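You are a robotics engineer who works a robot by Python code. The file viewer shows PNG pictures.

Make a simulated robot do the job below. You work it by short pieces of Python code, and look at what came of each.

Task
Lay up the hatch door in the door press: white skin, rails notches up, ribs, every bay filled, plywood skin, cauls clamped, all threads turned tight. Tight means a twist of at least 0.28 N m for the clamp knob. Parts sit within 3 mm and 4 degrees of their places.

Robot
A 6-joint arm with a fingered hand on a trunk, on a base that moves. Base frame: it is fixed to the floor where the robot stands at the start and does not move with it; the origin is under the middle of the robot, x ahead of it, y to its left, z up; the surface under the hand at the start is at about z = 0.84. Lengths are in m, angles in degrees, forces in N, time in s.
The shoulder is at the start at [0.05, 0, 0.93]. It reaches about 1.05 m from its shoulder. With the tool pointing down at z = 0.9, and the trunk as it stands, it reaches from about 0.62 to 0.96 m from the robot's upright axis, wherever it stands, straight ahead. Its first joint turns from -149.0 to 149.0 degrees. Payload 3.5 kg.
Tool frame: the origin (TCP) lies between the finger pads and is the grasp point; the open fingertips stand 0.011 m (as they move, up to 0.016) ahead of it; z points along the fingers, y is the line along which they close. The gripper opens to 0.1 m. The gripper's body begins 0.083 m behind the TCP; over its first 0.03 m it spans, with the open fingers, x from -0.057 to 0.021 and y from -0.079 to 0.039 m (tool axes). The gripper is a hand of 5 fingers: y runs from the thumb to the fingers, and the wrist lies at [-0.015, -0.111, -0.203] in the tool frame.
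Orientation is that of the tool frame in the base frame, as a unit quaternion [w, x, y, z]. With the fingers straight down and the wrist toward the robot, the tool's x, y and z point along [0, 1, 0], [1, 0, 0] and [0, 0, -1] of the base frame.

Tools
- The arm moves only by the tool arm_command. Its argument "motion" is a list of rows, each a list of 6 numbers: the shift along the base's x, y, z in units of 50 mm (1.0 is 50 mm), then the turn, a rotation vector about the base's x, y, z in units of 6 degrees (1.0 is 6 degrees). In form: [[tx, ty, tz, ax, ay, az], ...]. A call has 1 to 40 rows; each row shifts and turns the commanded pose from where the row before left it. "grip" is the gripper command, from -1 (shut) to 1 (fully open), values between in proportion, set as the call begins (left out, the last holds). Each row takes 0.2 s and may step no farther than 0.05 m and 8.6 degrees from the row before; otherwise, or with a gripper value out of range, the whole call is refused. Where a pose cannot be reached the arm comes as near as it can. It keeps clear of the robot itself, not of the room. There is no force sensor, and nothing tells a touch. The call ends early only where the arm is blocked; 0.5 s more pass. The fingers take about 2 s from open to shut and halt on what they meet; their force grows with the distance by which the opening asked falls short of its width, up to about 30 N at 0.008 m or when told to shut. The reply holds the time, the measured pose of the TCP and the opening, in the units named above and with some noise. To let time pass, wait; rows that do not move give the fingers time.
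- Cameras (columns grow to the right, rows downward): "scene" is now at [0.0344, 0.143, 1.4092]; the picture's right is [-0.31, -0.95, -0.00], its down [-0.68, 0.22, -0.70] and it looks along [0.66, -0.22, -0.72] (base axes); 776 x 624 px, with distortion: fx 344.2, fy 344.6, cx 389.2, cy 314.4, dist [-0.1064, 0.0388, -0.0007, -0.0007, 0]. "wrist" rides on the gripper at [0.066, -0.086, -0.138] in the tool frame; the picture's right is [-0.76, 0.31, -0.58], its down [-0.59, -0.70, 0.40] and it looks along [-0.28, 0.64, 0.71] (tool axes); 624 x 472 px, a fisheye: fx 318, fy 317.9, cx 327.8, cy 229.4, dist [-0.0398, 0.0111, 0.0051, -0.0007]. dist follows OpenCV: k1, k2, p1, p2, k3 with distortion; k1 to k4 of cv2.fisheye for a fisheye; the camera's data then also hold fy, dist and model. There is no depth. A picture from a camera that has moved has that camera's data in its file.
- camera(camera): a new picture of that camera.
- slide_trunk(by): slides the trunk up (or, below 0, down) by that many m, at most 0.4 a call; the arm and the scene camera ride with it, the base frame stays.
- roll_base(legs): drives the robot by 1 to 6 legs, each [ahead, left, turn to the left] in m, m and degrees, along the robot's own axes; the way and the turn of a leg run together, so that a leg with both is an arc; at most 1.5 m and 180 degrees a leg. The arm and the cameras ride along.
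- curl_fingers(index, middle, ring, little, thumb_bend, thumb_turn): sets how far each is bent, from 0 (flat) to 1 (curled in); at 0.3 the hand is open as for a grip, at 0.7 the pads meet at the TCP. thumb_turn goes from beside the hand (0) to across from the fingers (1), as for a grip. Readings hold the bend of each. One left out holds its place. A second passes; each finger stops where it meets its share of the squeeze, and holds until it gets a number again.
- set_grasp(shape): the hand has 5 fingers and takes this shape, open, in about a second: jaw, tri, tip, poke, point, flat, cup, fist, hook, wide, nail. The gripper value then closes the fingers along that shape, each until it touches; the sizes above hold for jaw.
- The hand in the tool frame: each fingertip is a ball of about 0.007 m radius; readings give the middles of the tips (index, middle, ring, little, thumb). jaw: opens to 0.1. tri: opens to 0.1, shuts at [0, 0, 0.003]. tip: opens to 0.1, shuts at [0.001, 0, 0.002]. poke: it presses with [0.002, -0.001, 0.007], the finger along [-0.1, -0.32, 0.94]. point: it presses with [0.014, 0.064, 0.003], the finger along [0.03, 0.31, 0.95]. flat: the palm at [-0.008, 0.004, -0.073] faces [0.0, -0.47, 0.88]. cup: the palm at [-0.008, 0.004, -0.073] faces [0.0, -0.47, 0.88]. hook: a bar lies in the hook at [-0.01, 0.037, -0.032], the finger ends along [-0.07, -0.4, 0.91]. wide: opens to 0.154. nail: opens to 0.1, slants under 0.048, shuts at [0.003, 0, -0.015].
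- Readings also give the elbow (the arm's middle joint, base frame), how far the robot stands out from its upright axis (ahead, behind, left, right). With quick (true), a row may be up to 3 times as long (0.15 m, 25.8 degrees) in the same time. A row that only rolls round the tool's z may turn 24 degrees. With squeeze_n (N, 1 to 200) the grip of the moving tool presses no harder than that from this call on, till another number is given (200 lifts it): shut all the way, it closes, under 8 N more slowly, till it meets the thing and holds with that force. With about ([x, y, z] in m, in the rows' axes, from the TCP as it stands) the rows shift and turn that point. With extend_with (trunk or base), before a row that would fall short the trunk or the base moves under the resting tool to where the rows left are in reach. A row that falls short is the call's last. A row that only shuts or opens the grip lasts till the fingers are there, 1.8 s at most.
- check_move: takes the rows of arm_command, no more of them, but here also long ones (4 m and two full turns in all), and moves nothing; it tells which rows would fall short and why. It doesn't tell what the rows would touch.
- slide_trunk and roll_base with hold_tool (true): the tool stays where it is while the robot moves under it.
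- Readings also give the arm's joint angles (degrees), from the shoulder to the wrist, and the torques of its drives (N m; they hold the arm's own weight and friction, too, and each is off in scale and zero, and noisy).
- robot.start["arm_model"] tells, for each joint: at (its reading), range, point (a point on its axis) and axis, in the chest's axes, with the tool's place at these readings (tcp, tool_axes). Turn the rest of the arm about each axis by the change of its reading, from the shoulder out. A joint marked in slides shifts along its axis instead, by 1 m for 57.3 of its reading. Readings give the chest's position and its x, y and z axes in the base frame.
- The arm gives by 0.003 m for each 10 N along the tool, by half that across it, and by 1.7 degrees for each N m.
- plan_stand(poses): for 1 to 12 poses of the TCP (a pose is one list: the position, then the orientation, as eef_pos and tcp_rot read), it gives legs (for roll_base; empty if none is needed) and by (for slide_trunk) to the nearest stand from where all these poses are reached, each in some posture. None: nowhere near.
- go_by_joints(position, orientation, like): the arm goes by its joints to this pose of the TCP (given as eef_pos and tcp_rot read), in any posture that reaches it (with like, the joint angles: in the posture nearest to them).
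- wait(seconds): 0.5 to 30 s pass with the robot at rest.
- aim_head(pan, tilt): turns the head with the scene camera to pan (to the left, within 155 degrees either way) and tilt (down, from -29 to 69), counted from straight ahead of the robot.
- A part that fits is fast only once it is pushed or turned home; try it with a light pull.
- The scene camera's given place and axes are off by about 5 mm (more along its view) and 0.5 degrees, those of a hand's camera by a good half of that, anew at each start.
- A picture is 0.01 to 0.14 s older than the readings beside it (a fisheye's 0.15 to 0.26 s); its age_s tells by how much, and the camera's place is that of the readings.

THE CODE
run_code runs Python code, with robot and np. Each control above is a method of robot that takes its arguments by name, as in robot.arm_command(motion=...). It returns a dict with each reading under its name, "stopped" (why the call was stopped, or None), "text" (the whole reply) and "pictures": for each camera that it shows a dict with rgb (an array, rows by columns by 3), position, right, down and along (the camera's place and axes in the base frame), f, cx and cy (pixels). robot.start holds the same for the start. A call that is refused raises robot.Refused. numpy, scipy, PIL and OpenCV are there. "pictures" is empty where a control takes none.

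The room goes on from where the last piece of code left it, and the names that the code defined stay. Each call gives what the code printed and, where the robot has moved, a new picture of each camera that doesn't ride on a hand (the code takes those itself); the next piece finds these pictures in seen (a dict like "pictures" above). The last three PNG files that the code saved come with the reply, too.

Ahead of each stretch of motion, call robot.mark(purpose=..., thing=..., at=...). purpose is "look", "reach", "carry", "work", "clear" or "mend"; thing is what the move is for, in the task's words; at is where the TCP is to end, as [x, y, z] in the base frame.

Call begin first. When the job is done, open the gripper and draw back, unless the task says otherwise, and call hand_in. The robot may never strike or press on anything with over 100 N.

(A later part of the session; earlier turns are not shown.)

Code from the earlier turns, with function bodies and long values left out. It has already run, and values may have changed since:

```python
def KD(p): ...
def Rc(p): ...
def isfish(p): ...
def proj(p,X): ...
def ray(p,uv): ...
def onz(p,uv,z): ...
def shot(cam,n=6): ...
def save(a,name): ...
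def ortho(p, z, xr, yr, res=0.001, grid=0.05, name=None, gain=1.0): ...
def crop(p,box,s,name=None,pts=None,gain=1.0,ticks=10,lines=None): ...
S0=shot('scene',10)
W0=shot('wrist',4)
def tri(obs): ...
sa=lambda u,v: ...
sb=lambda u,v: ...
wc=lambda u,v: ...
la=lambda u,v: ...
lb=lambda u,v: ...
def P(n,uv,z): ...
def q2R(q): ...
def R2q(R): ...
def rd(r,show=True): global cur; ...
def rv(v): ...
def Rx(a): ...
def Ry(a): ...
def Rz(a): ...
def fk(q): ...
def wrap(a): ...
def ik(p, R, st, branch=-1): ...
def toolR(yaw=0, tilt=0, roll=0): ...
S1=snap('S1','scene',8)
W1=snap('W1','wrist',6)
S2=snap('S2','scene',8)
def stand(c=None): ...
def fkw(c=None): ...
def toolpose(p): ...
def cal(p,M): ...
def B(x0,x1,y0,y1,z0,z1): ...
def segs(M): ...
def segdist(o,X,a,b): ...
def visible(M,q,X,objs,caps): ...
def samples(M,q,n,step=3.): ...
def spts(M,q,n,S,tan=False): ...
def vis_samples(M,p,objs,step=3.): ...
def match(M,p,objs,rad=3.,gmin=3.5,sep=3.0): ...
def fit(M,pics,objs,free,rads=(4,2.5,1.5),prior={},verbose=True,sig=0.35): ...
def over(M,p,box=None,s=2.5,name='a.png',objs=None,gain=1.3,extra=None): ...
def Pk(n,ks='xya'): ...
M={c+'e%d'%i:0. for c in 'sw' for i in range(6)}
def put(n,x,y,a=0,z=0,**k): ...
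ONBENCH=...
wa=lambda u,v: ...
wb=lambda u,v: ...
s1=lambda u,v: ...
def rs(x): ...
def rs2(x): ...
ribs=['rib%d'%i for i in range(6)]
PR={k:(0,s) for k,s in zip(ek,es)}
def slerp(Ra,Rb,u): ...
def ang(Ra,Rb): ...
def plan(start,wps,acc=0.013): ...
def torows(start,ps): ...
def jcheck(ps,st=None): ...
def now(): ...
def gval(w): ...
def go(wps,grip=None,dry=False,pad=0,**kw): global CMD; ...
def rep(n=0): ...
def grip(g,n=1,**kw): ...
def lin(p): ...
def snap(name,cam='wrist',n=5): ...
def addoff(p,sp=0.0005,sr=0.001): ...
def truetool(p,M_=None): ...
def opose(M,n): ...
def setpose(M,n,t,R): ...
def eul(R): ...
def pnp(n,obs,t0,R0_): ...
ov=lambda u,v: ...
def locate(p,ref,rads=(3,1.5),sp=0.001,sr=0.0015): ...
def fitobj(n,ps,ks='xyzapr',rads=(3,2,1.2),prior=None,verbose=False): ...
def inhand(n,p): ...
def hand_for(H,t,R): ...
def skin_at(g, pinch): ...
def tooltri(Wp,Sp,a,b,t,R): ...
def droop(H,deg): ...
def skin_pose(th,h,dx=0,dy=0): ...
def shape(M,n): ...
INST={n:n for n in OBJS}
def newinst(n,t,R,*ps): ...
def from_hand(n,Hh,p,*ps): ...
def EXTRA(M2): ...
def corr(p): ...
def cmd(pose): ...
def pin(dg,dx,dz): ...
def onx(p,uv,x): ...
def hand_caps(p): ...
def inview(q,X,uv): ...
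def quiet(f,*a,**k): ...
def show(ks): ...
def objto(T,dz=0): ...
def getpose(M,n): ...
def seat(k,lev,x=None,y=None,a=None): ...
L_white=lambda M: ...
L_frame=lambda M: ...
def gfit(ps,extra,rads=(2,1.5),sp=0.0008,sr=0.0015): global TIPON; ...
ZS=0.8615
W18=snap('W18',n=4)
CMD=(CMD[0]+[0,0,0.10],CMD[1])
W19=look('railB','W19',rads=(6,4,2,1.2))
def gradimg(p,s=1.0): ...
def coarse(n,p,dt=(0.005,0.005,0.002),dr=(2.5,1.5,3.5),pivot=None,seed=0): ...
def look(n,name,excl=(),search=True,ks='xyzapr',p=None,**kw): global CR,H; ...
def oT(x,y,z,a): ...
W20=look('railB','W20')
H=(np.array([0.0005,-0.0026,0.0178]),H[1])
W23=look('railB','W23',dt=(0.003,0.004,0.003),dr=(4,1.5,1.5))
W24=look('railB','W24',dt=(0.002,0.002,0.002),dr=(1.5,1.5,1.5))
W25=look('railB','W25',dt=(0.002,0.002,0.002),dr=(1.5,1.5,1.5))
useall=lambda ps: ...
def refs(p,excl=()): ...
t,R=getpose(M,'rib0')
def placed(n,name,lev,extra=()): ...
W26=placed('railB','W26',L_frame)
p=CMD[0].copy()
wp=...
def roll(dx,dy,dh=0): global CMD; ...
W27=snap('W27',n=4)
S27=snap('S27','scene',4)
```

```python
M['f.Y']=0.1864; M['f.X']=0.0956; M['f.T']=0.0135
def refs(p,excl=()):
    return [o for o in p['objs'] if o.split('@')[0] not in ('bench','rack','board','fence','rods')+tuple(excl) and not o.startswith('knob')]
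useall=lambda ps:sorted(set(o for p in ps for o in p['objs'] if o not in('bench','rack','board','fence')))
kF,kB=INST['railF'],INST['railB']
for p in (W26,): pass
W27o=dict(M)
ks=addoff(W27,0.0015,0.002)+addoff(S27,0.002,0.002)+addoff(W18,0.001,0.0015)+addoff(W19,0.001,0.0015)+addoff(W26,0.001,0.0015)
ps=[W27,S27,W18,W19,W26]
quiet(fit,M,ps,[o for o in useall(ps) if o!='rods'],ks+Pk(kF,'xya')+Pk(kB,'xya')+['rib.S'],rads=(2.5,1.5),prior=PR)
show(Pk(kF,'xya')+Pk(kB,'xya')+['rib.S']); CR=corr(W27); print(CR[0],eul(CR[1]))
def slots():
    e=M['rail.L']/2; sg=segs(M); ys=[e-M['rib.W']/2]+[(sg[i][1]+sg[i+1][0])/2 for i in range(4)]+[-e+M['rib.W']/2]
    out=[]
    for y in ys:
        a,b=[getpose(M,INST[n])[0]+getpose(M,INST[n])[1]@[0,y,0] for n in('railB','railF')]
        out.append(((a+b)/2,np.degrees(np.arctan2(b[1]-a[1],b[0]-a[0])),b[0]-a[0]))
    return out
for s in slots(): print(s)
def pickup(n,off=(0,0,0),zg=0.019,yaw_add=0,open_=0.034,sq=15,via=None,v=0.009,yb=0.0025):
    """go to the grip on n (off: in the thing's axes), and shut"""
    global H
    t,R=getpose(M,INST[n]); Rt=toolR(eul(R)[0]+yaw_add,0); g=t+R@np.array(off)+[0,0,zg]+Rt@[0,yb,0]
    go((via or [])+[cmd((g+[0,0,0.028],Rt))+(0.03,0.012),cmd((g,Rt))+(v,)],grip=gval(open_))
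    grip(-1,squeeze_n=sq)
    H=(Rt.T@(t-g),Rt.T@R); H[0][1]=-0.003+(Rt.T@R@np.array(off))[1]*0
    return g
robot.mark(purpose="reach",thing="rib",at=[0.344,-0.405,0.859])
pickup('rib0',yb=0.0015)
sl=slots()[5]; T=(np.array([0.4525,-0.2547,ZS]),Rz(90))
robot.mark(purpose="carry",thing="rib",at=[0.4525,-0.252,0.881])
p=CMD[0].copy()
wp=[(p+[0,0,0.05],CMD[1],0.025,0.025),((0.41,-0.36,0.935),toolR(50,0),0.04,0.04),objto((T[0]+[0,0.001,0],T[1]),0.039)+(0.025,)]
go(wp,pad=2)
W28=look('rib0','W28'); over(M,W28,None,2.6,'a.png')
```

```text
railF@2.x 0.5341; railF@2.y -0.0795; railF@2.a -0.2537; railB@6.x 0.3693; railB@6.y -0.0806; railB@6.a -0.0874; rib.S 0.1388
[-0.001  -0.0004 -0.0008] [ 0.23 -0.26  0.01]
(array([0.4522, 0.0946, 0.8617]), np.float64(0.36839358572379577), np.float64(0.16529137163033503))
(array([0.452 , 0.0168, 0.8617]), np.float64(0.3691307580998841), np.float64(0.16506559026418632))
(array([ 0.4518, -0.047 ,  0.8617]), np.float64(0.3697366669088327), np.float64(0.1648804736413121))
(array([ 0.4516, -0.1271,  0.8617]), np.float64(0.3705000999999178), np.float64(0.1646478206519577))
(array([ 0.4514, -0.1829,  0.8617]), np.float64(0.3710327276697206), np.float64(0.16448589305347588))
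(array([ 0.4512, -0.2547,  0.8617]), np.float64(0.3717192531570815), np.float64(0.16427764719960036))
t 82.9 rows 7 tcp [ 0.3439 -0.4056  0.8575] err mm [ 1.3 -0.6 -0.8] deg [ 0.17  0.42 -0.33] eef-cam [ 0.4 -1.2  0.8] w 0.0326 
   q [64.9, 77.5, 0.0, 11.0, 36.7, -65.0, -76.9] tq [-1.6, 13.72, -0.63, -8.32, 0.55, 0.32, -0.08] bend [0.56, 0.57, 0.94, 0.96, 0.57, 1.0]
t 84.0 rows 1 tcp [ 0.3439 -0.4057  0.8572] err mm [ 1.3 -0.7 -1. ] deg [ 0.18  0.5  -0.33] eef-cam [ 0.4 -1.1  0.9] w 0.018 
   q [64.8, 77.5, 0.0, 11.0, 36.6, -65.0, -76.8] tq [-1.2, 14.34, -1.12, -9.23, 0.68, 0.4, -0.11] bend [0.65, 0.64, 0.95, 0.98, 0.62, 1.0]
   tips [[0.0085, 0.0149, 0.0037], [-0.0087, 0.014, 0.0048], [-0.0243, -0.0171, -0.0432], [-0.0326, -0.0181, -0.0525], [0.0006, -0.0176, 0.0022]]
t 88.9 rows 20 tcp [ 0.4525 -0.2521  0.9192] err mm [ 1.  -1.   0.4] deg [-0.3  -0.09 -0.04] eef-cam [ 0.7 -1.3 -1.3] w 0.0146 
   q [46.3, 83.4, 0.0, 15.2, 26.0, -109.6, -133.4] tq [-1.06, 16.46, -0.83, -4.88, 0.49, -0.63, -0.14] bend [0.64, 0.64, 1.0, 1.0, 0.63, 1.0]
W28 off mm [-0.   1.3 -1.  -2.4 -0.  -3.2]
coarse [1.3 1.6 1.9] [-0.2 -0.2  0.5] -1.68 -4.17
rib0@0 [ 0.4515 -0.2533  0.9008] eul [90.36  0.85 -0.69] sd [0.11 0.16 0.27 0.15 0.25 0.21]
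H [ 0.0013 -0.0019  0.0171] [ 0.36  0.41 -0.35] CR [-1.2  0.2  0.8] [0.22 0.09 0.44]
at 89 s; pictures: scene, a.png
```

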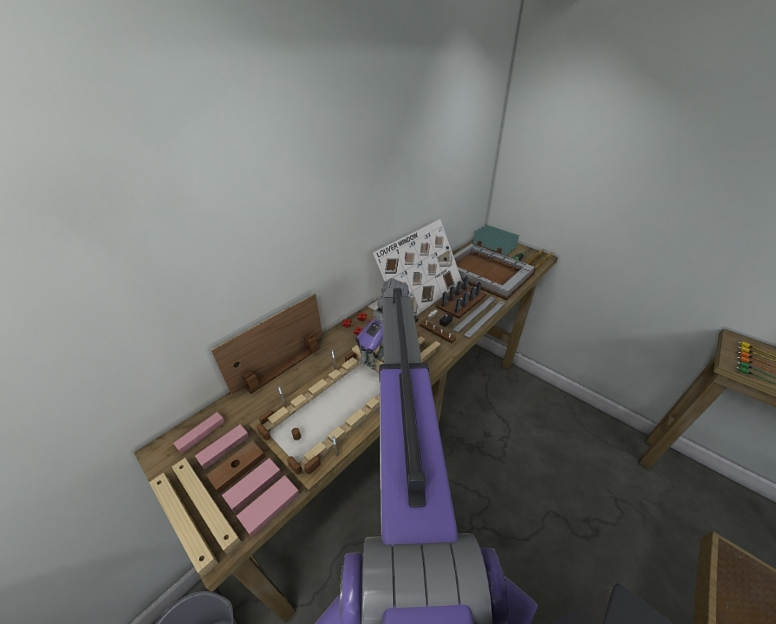

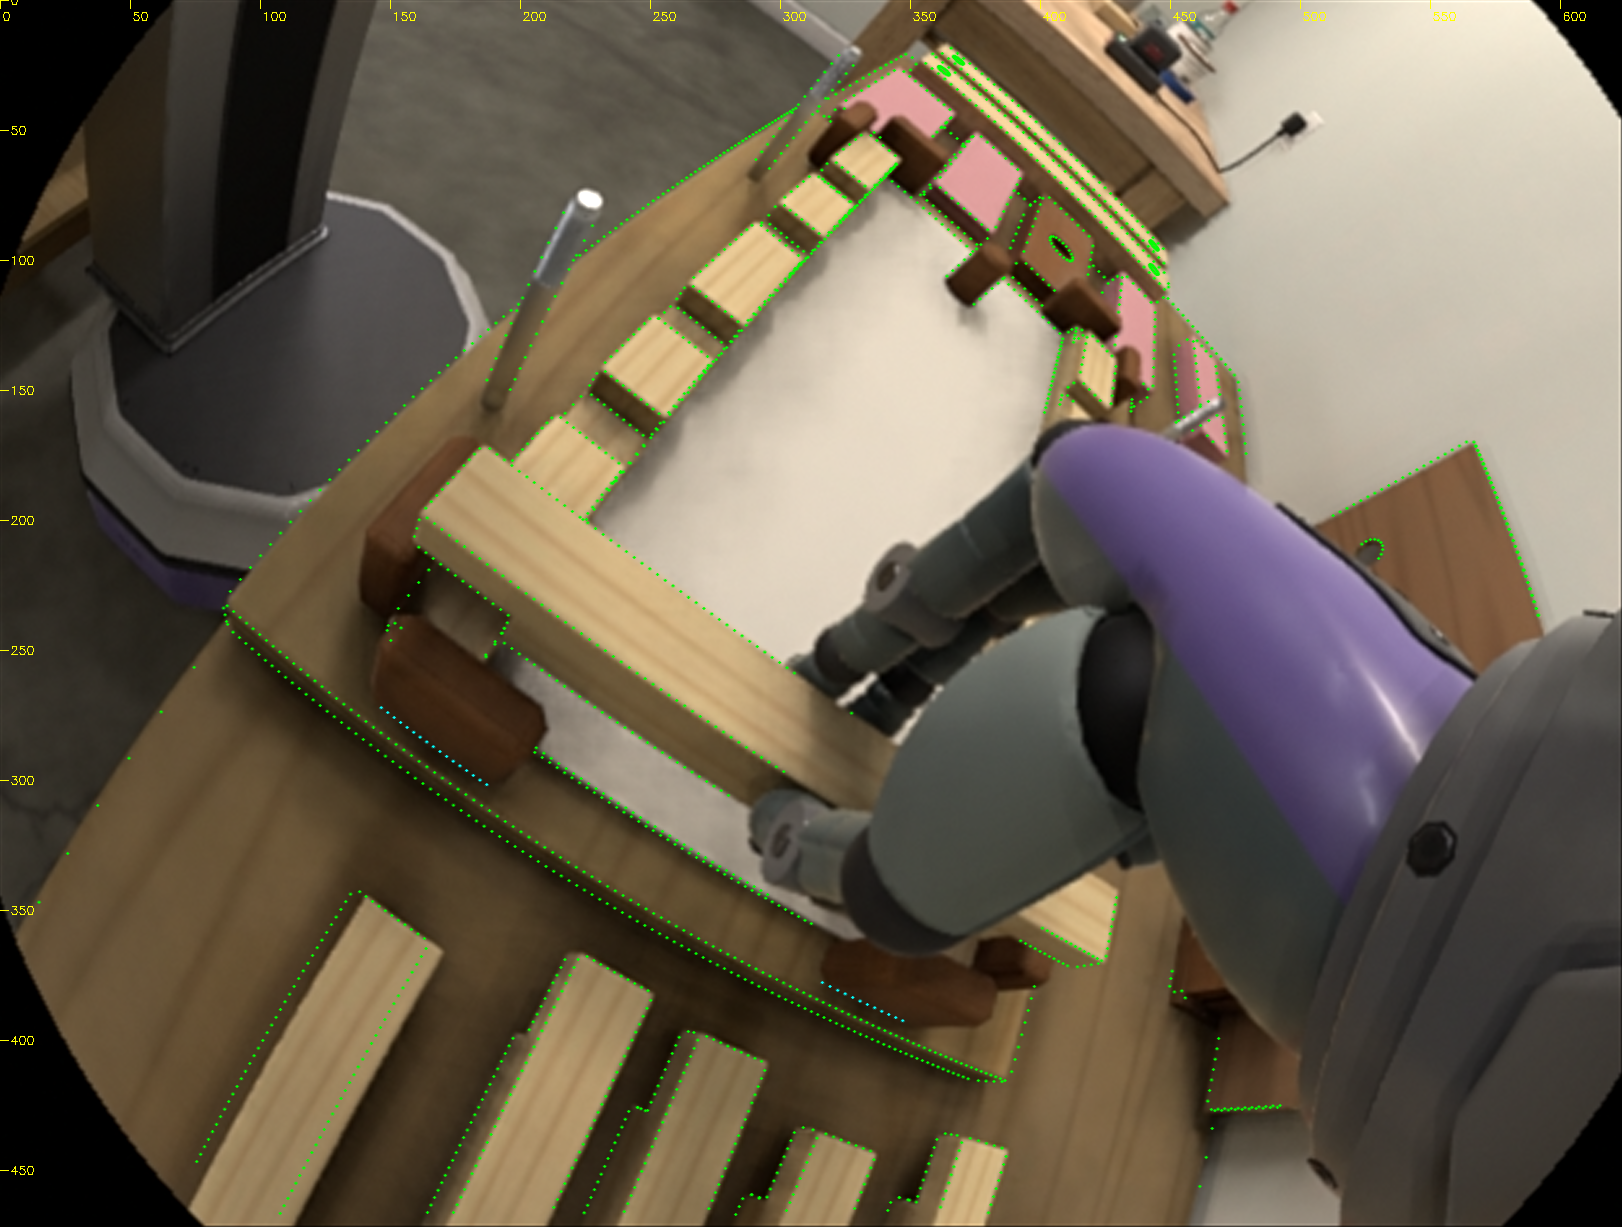

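```python
t,R=getpose(M,'rib1'); k=newinst('rib1',t,R,W28); setpose(M,k,[t[0]+0.005,t[1],0],np.eye(3)); M[k+'.a']=eul(R)[0]; ONBENCH.add(k)
coarse(k,W28,dt=(0.005,0.004,0),dr=(0,0,3)); fitobj(k,[W28],'xya')
look('rib0','W28',p=W28,search=False)
T=(np.array([0.4521,-0.2540,ZS]),Rz(90.1))
go([objto(T,0.036)+(0.003,0.001),objto(T,0.0225)+(0.005,)],pad=2)
W29=look('rib0','W29',dt=(0.002,0.002,0.002),dr=(2,1.5,1.5)); over(M,W29,(100,130,460,420),4.4,'a.png')
```

```text
coarse [-1.9 -0.2  0. ] [-0.  -0.  -0.3] -2.48 -5.0
rib1@0 [ 0.3941 -0.4172  0.84  ] eul [-2.53  0.    0.  ] sd [0.1  0.13 0.1 ]
W28 off mm [-0.   1.3 -1.1 -2.3 -0.1 -3.2]
rib0@0 [ 0.4515 -0.2533  0.9007] eul [90.36  0.84 -0.7 ] sd [0.11 0.16 0.27 0.15 0.25 0.21]
H [ 0.0013 -0.0019  0.0171] [ 0.36  0.41 -0.35] CR [-1.2  0.2  0.8] [0.22 0.09 0.43]
t 90.3 rows 7 tcp [ 0.4539 -0.2531  0.9018] err mm [ 1.7 -1.1 -0.2] deg [-0.38  0.06 -0.32] eef-cam [ 1.  -0.5 -0.3] w 0.0146 
   q [46.3, 82.1, 0.0, 15.6, 26.2, -109.1, -133.1] tq [-1.21, 15.79, -0.38, -6.49, 0.43, -0.56, -0.15] bend [0.64, 0.64, 1.0, 1.0, 0.63, 1.0]
W29 off mm [-0.8  0.3 -0.3 -1.2 -1.6 -2.4]
coarse [-0.2  0.2  0.6] [ 0.2 -0.1  0.1] -4.07 -4.08
rib0@1 [ 0.4522 -0.255   0.8844] eul [89.89  0.06  0.11] sd [0.11 0.21 0.28 0.16 0.26 0.25]
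H [ 0.0013 -0.0019  0.0171] [ 0.38  0.46 -0.29] CR [-1.3  1.1  0.5] [0.46 0.03 0.45]
at 90 s; pictures: scene, a.png
```

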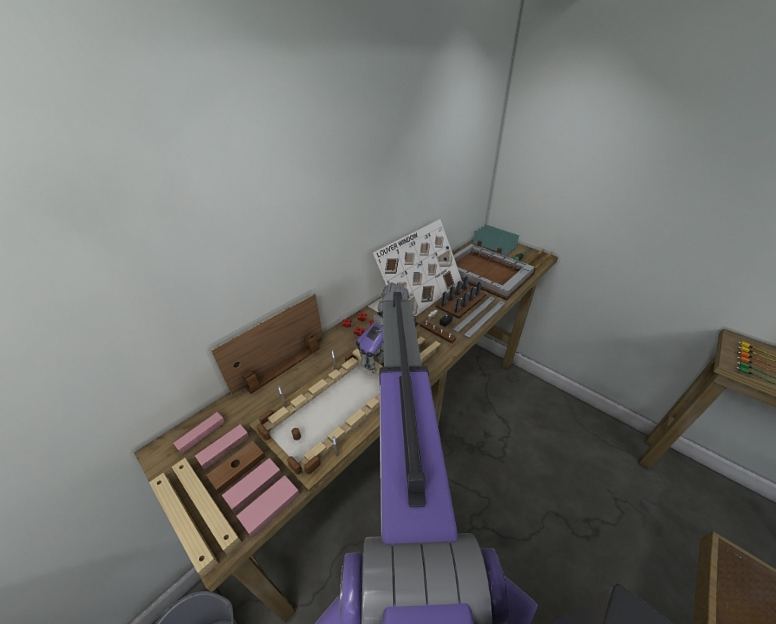

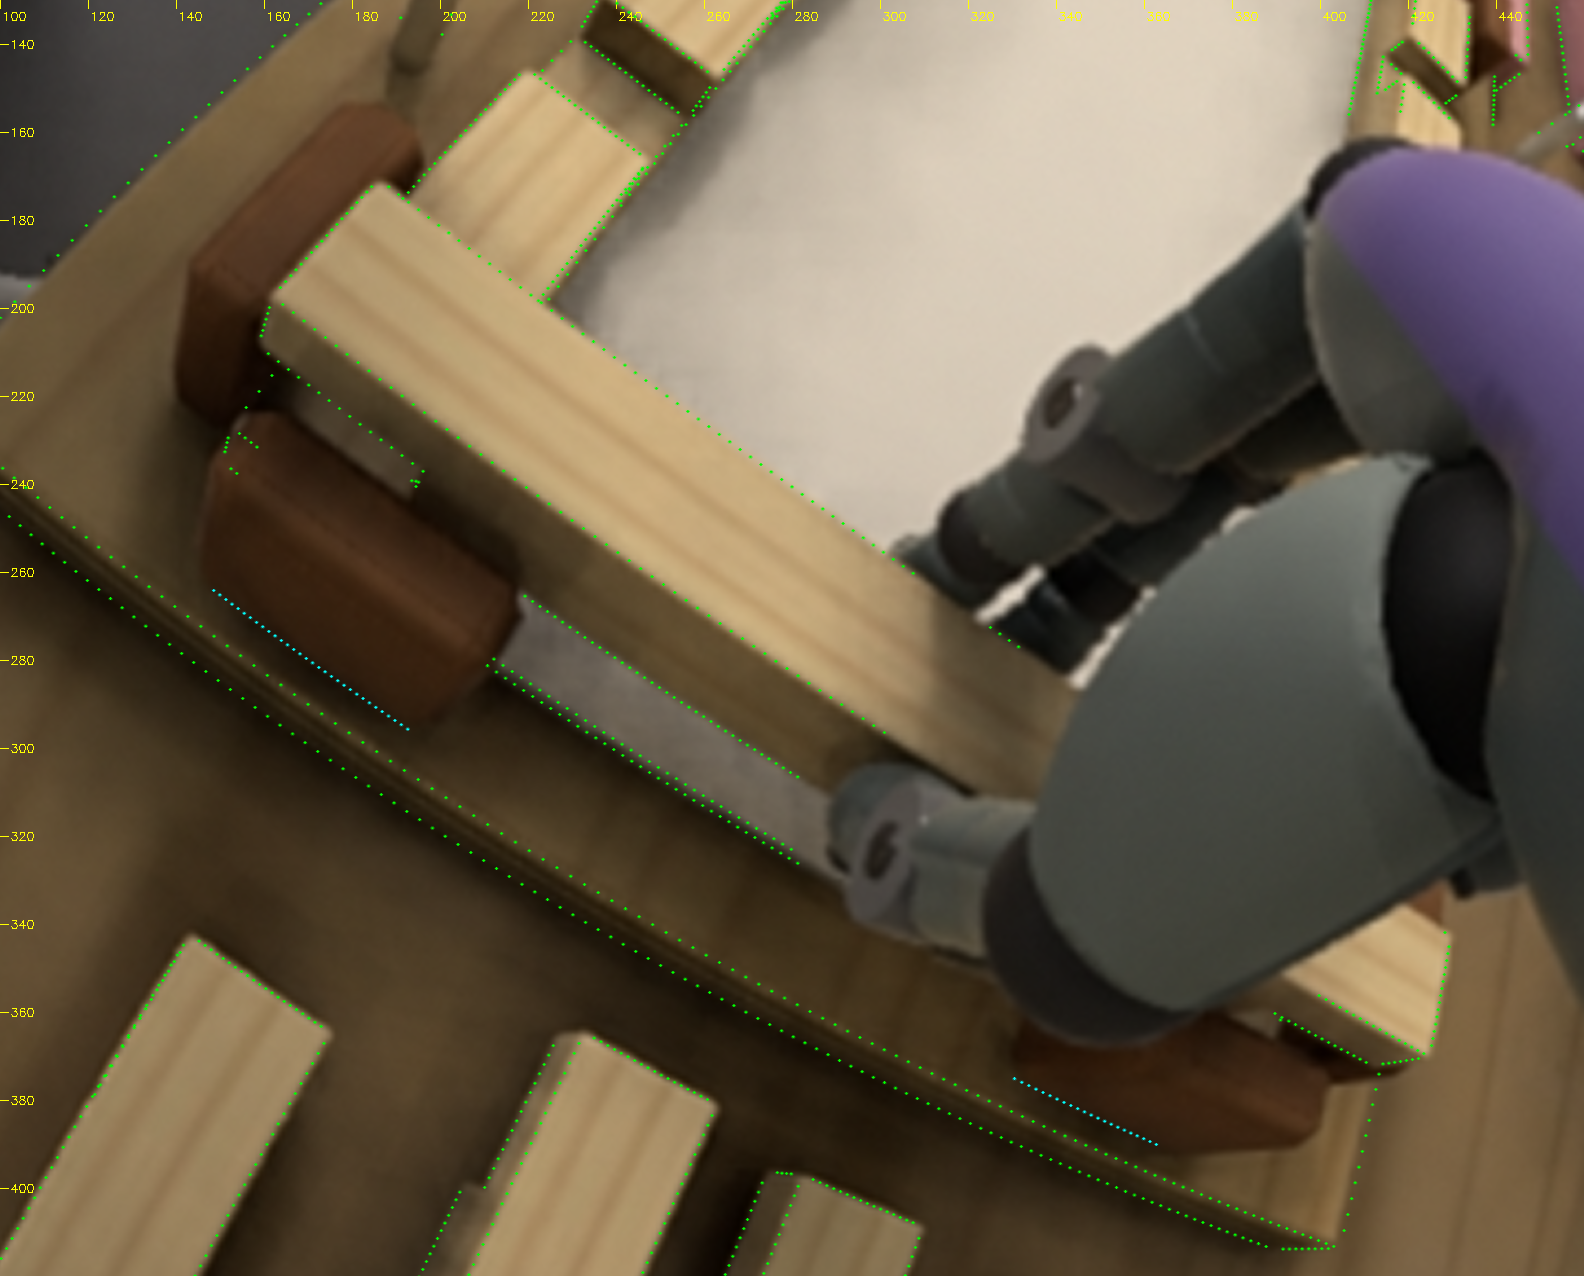

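```python
T=(np.array([0.4521,-0.2552,ZS]),Rz(90.1)); T2=(np.array([0.4515,-0.2552,ZS]),Rz(90.1))
go([objto(T,0.016)+(0.003,0.001),objto(T2,0.013)+(0.003,0.001),objto(T2,0.007)+(0.003,)],pad=2)
W30=look('rib0','W30',dt=(0.002,0.002,0.003),dr=(3,1.5,1.5))
```

```text
t 92.0 rows 8 tcp [ 0.4527 -0.2535  0.8864] err mm [ 1.2 -1.2  0.3] deg [-0.34  0.22 -0.03] eef-cam [ 1.  -1.1 -0. ] w 0.0158 
   q [46.3, 80.9, 0.0, 15.7, 25.8, -108.4, -134.0] tq [-0.84, 15.33, -1.15, -7.46, 0.23, -0.82, -0.14] bend [0.65, 0.65, 1.0, 1.0, 0.62, 1.0]
W30 off mm [-0.5  0.9 -0.6 -2.5 -1.3 -2.5]
coarse [ 1.   0.3 -1.6] [ 3.   0.7 -0.7] -2.27 -4.11
rib0@2 [ 0.4509 -0.2546  0.8683] eul [90.19 -0.35  3.93] sd [0.14 0.96 0.86 0.47 0.66 0.98]
H [ 0.0016 -0.0016  0.0174] [0.18 0.08 3.45] CR [-1.1  0.8  0.4] [ 0.17 -0.15  0.49]
at 92 s; pictures: scene
```

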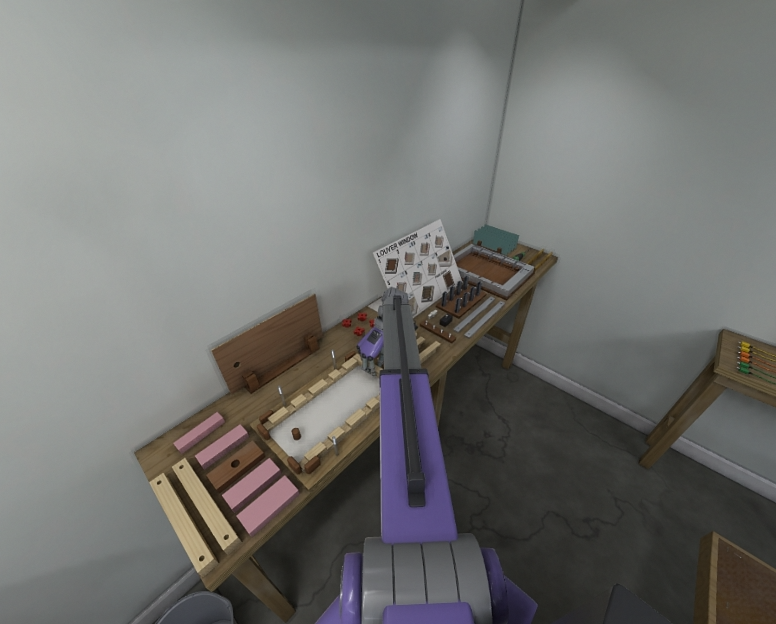

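```python
over(M,W30,(100,130,460,420),4,'a.png')
p=CMD[0].copy(); T=(np.array([0.4524,-0.2552,ZS]),Rz(90.1))
go([(p+[0.0015,0,0],CMD[1],0.001,0.0003),objto(T,0.006)+(0.004,)],pad=2)
W31=look('rib0','W31',dt=(0.002,0.002,0.003),dr=(4.5,1.5,1.5)); over(M,W31,(100,130,460,420),4,'b.png')
```

```text
t 93.9 rows 9 tcp [ 0.4518 -0.2535  0.8844] err mm [-0.  -0.7 -1. ] deg [-0.2   0.26 -0.06] eef-cam [ 1.6 -0.9  0.7] w 0.0158 
   q [47.1, 80.8, 0.0, 15.2, 27.7, -106.3, -136.5] tq [-0.2, 15.66, -0.64, -5.51, 0.09, -0.59, -0.04] bend [0.65, 0.64, 1.0, 1.0, 0.62, 1.0]
W31 off mm [ 0.3  0.1  0.4 -2.4 -2.7 -1.4]
coarse [0.  0.5 0.2] [-2.1 -0.2  0. ] -3.07 -3.76
rib0@3 [ 0.4527 -0.255   0.867 ] eul [90.03 -0.1  -2.22] sd [0.12 0.9  0.84 0.39 0.69 0.95]
H [ 0.001  -0.0013  0.0178] [0.08 0.13 1.28] CR [-0.7  1.   0.6] [ 0.14 -0.11  0.34]
at 94 s; pictures: scene, a.png, b.png
```

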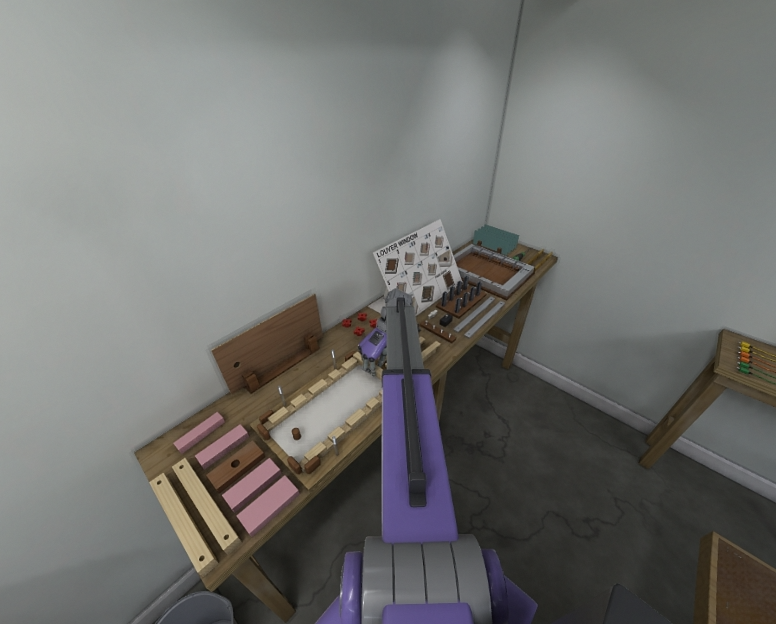

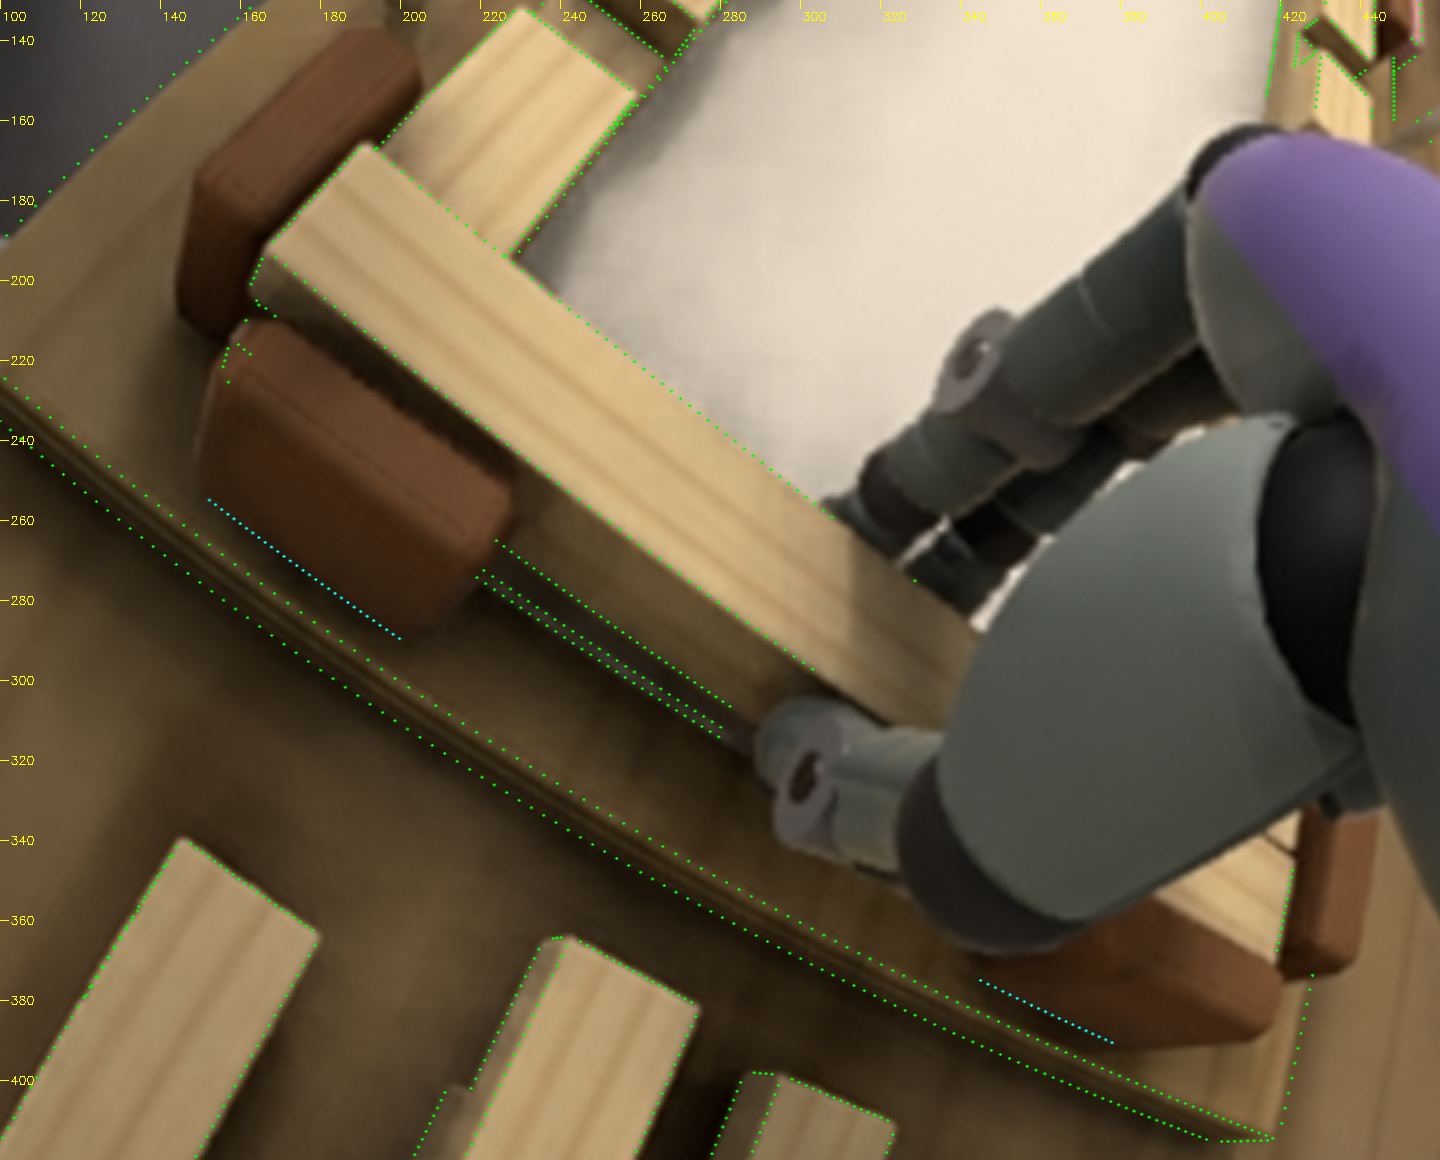

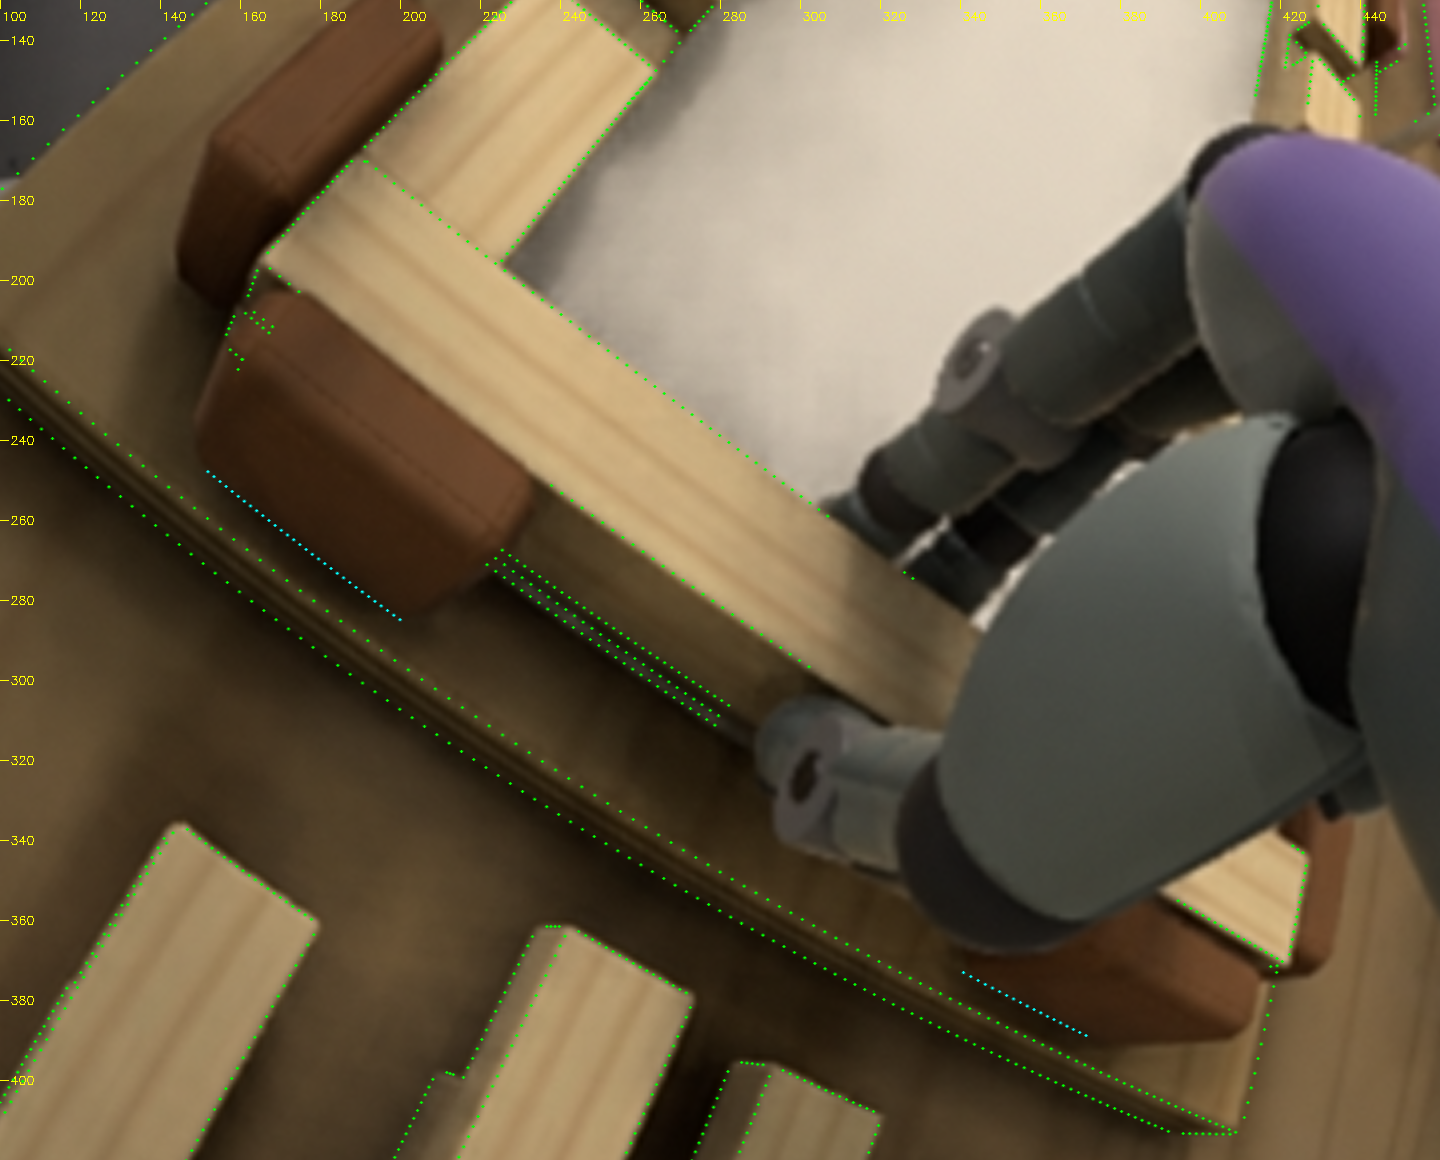

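```python
T=(np.array([0.4525,-0.2551,ZS]),Rz(90.05))
go([objto(T,-0.0005)+(0.003,)],pad=2)
W32=placed('rib0','W32',L_frame); over(M,W32,(100,130,460,420),3,'a.png')
```

```text
t 95.2 rows 6 tcp [ 0.4537 -0.254   0.879 ] err mm [ 1.4 -1.2 -0.5] deg [-0.33 -0.1  -0.02] eef-cam [-0.1 -0.8  0.8] w 0.014 
   q [46.7, 80.5, 0.0, 15.5, 26.6, -106.7, -135.6] tq [-0.27, 15.53, -0.73, -4.01, 0.29, 0.02, -0.1] bend [0.64, 0.64, 1.0, 1.0, 0.63, 1.0]
W32 off [-1.4 -0.2 -0.1  3.  -4.  -2. ]
rib0@4.x 0.4525; rib0@4.y -0.2552; rib0@4.a 89.9720
at 95 s; pictures: scene, a.png
```

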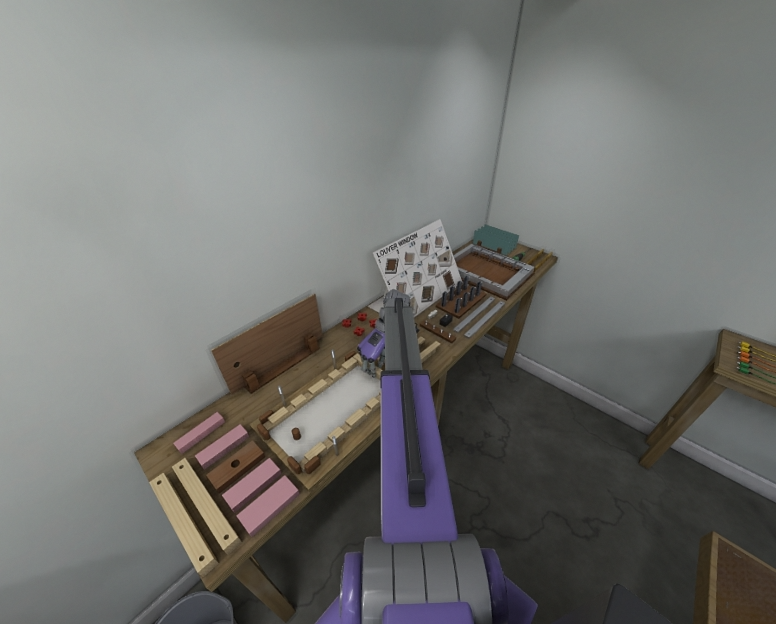

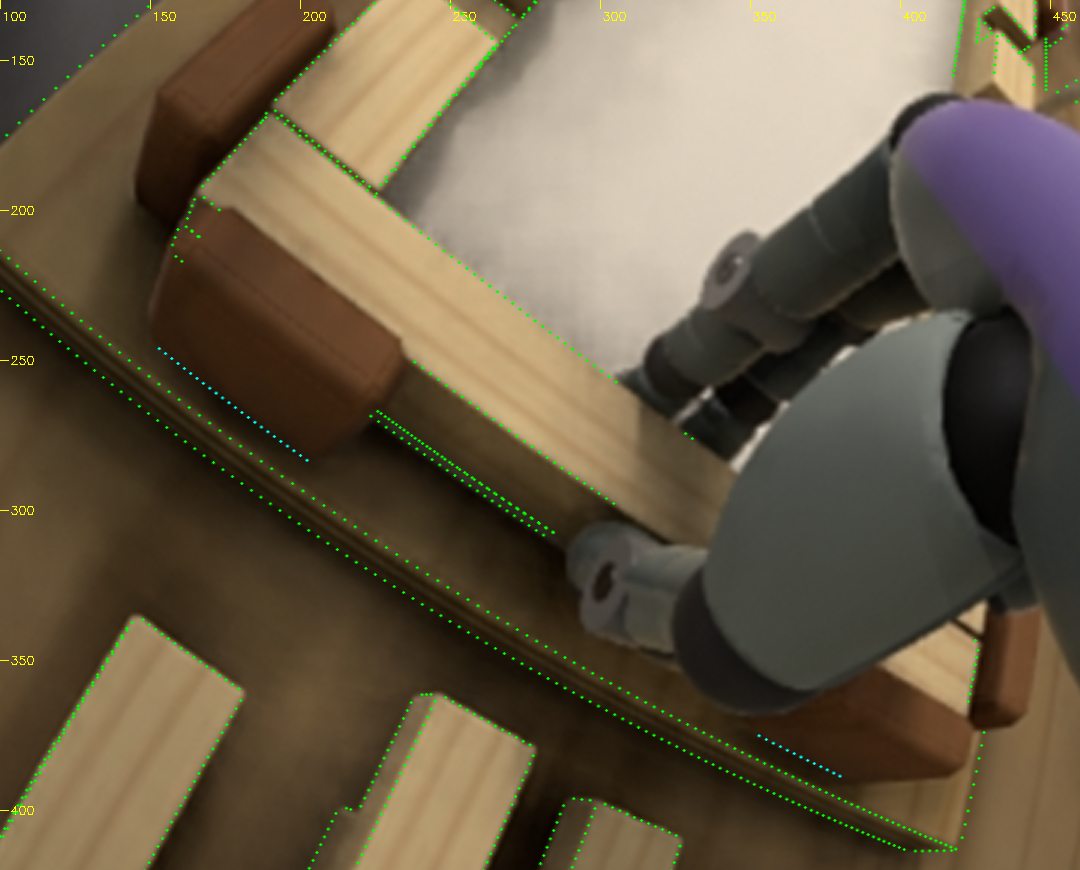

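```python
def release(thing,w=0.036):
    robot.mark(purpose="clear",thing=thing,at=[float(x) for x in CMD[0]+[0,0,0.05]]); grip(gval(w))
def reach_rib(n,off=0.0,yb=0.0,zvia=0.96):
    t,R=getpose(M,INST[n]); p=CMD[0].copy(); g=t+R@[0,off,0]
    robot.mark(purpose="reach",thing="rib",at=[float(g[0]),float(g[1]),0.859])
    via=[(np.r_[p[:2],p[2]+0.045],CMD[1],0.025,0.025)]
    if p[1]>-0.2: via+=[(np.array([(p[0]+g[0])/2,(p[1]*0.45+g[1]*0.55),zvia+0.01]),toolR(45,0),0.04,0.06)]
    via+=[(np.array([g[0],g[1]+0.02,0.935]),toolR(10,0),0.04,0.04)]
    return pickup(n,off=(0,off,0),yb=yb,via=via,open_=0.032)
def carry_rib(n,T,hz):
    robot.mark(purpose="carry",thing="rib",at=[float(x) for x in objto(T)[0]])
    p=CMD[0].copy(); t0=p+CMD[1]@H[0]; y=T[0][1]
    wp=[(p+[0,0,0.06],CMD[1],0.025,0.025),oT((t0[0]+T[0][0])/2,-0.33,0.945,45)+(0.04,0.04),oT(T[0][0],min(y-0.03,-0.22),0.95,85)+(0.04,0.04)]
    if y>-0.1: wp+=[oT(T[0][0],y-0.02,0.94,90)+(0.04,0.03)]
    go(wp+[objto(T,hz)+(0.02,)],pad=2)
release('rib',0.032)
CR=(np.array([-0.001,0.0005,0.0003]),Rz(0.25)@Ry(-0.1)@Rx(0.1))
reach_rib('rib1',off=0.026)
T=(np.array([0.4527,0.0940,ZS]),Rz(90.1))
carry_rib('rib1',T,0.039)
W33=look('rib1','W33',dr=(4,1.5,3)); over(M,W33,None,2.6,'a.png')
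```

```text
t 96.9 rows 1 tcp [ 0.453  -0.2544  0.8782] err mm [ 0.6 -1.6 -1.2] deg [-0.3  -0.18  0.02] eef-cam [ 0.8 -0.7  0.7] w 0.0304 
   q [46.7, 80.4, 0.0, 15.5, 26.6, -106.6, -135.6] tq [-0.7, 15.26, -0.6, -6.96, 0.43, -0.62, -0.09] bend [0.57, 0.57, 0.94, 0.96, 0.58, 1.0]
   tips [[0.0092, 0.0227, 0.0033], [-0.0081, 0.0224, 0.0042], [-0.0246, -0.0173, -0.0411], [-0.0334, -0.0169, -0.0494], [0.0001, -0.0239, 0.0027]]
t 101.0 rows 18 tcp [ 0.3962 -0.3932  0.8586] err mm [ 1.9 -2.5 -0.7] deg [-0.04  0.22  0.12] eef-cam [-0.7 -0.1 -0.2] w 0.0302 
   q [60.2, 77.7, 0.0, 11.4, 35.4, -61.3, -70.9] tq [-0.62, 14.35, -1.5, -9.13, 0.7, 0.75, -0.12] bend [0.57, 0.57, 0.94, 0.96, 0.58, 1.0]
t 102.6 rows 1 tcp [ 0.3944 -0.3936  0.8588] err mm [ 0.1 -2.9 -0.5] deg [-0.01  0.18 -0.08] eef-cam [ 1.8  0.1 -0.7] w 0.015 
   q [60.3, 77.7, 0.0, 11.4, 35.4, -61.3, -70.9] tq [-1.18, 14.59, -0.69, -8.71, 0.59, 0.62, -0.06] bend [0.64, 0.65, 0.98, 1.0, 0.62, 1.0]
   tips [[0.0078, 0.0146, 0.0034], [-0.0094, 0.0136, 0.0036], [-0.0218, -0.019, -0.0478], [-0.0309, -0.0177, -0.0583], [-0.0003, -0.0174, 0.0034]]
t 108.7 rows 26 tcp [0.4274 0.0947 0.92  ] err mm [ 1.7 -2.7  0.2] deg [-0.29  0.05 -0.29] eef-cam [ 0.3 -0.6  0.8] w 0.0151 
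   q [21.2, 80.9, 0.0, 2.8, 34.1, -94.9, -112.5] tq [-0.79, 11.68, -0.86, -7.35, 0.62, -0.29, -0.08] bend [0.64, 0.64, 1.0, 1.0, 0.62, 1.0]
W33 off mm [-1.5  1.6 -0.5 -1.3 -1.6 -2. ]
coarse [1.1 1.3 1.3] [0.  0.1 1.2] -2.39 -4.13
rib1@1 [0.4511 0.0944 0.9016] eul [91.25  1.23  0.38] sd [0.09 0.23 0.35 0.14 0.23 0.29]
H [-0.0248 -0.0015  0.018 ] [1.31 0.97 0.52] CR [-0.6  1.5  0.3] [0.41 0.04 0.36]
at 109 s; pictures: scene, a.png
```

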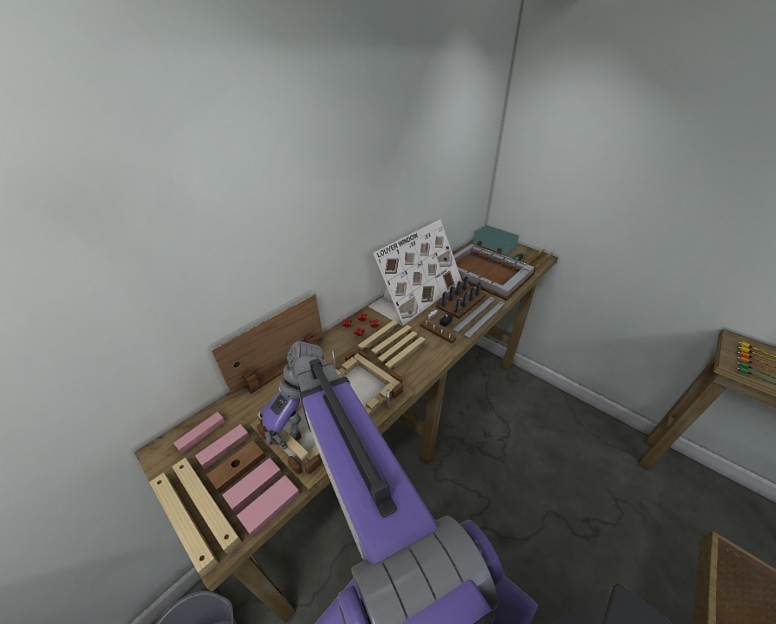

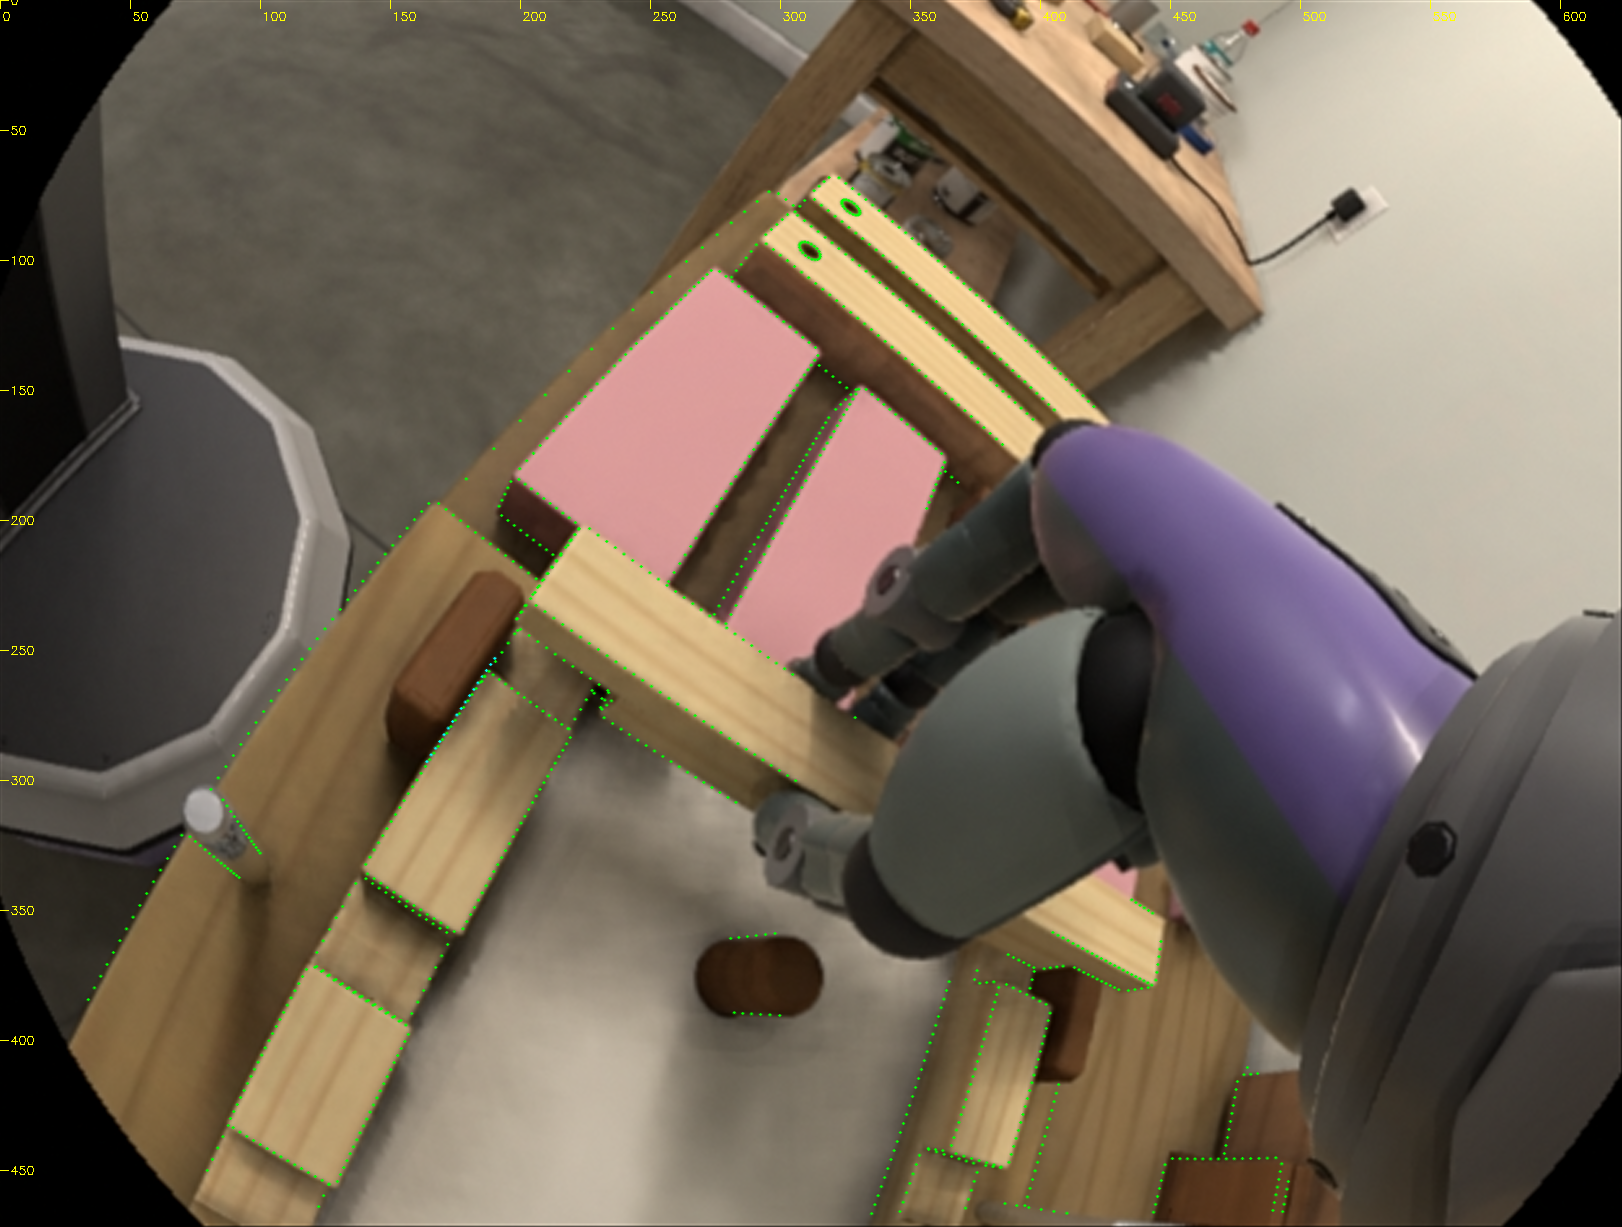

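```python
T=(np.array([0.4526,0.0942,ZS]),Rz(90.1))
go([objto(T,0.036)+(0.003,0.001),objto(T,0.0225)+(0.005,)],pad=2)
W34=look('rib1','W34',dt=(0.002,0.002,0.002),dr=(3,1.5,1.5))
for n in('railF','railB'): fitobj(INST[n],[W33,W34],'xya')
print(slots()[0])
```

```text
t 110.4 rows 8 tcp [0.4297 0.0956 0.9013] err mm [ 2.7 -1.8 -0.8] deg [-0.44  0.18 -0.23] eef-cam [-0.6 -0.4  0.2] w 0.0151 
   q [21.6, 78.7, 0.0, 3.0, 35.2, -93.0, -113.4] tq [-1.19, 11.29, -0.48, -7.95, 0.63, -0.32, -0.03] bend [0.64, 0.64, 1.0, 1.0, 0.62, 1.0]
W34 off mm [-1.7 -0.2 -0.3 -1.7 -1.7 -0.7]
coarse [-0.8  0.5  1.7] [-0.5 -0.2 -0. ] -4.22 -4.37
rib1@2 [0.4537 0.0937 0.8833] eul [90.06 -0.09 -0.94] sd [0.13 0.3  0.38 0.16 0.27 0.33]
H [-0.0252 -0.0012  0.0178] [ 1.13  0.7  -0.55] CR [-1.3  2.2  1.1] [ 0.27 -0.08  0.54]
railF@2 [ 0.5342 -0.0793  0.8617] eul [-0.18  0.    0.  ] sd [0.52 0.15 0.23]
railB@6 [ 0.3695 -0.0806  0.8617] eul [0.02 0.   0.  ] sd [0.07 0.05 0.04]
(array([0.4521, 0.0947, 0.8617]), np.float64(0.42381354590861203), np.float64(0.16530056331808923))
at 111 s; pictures: scene
```

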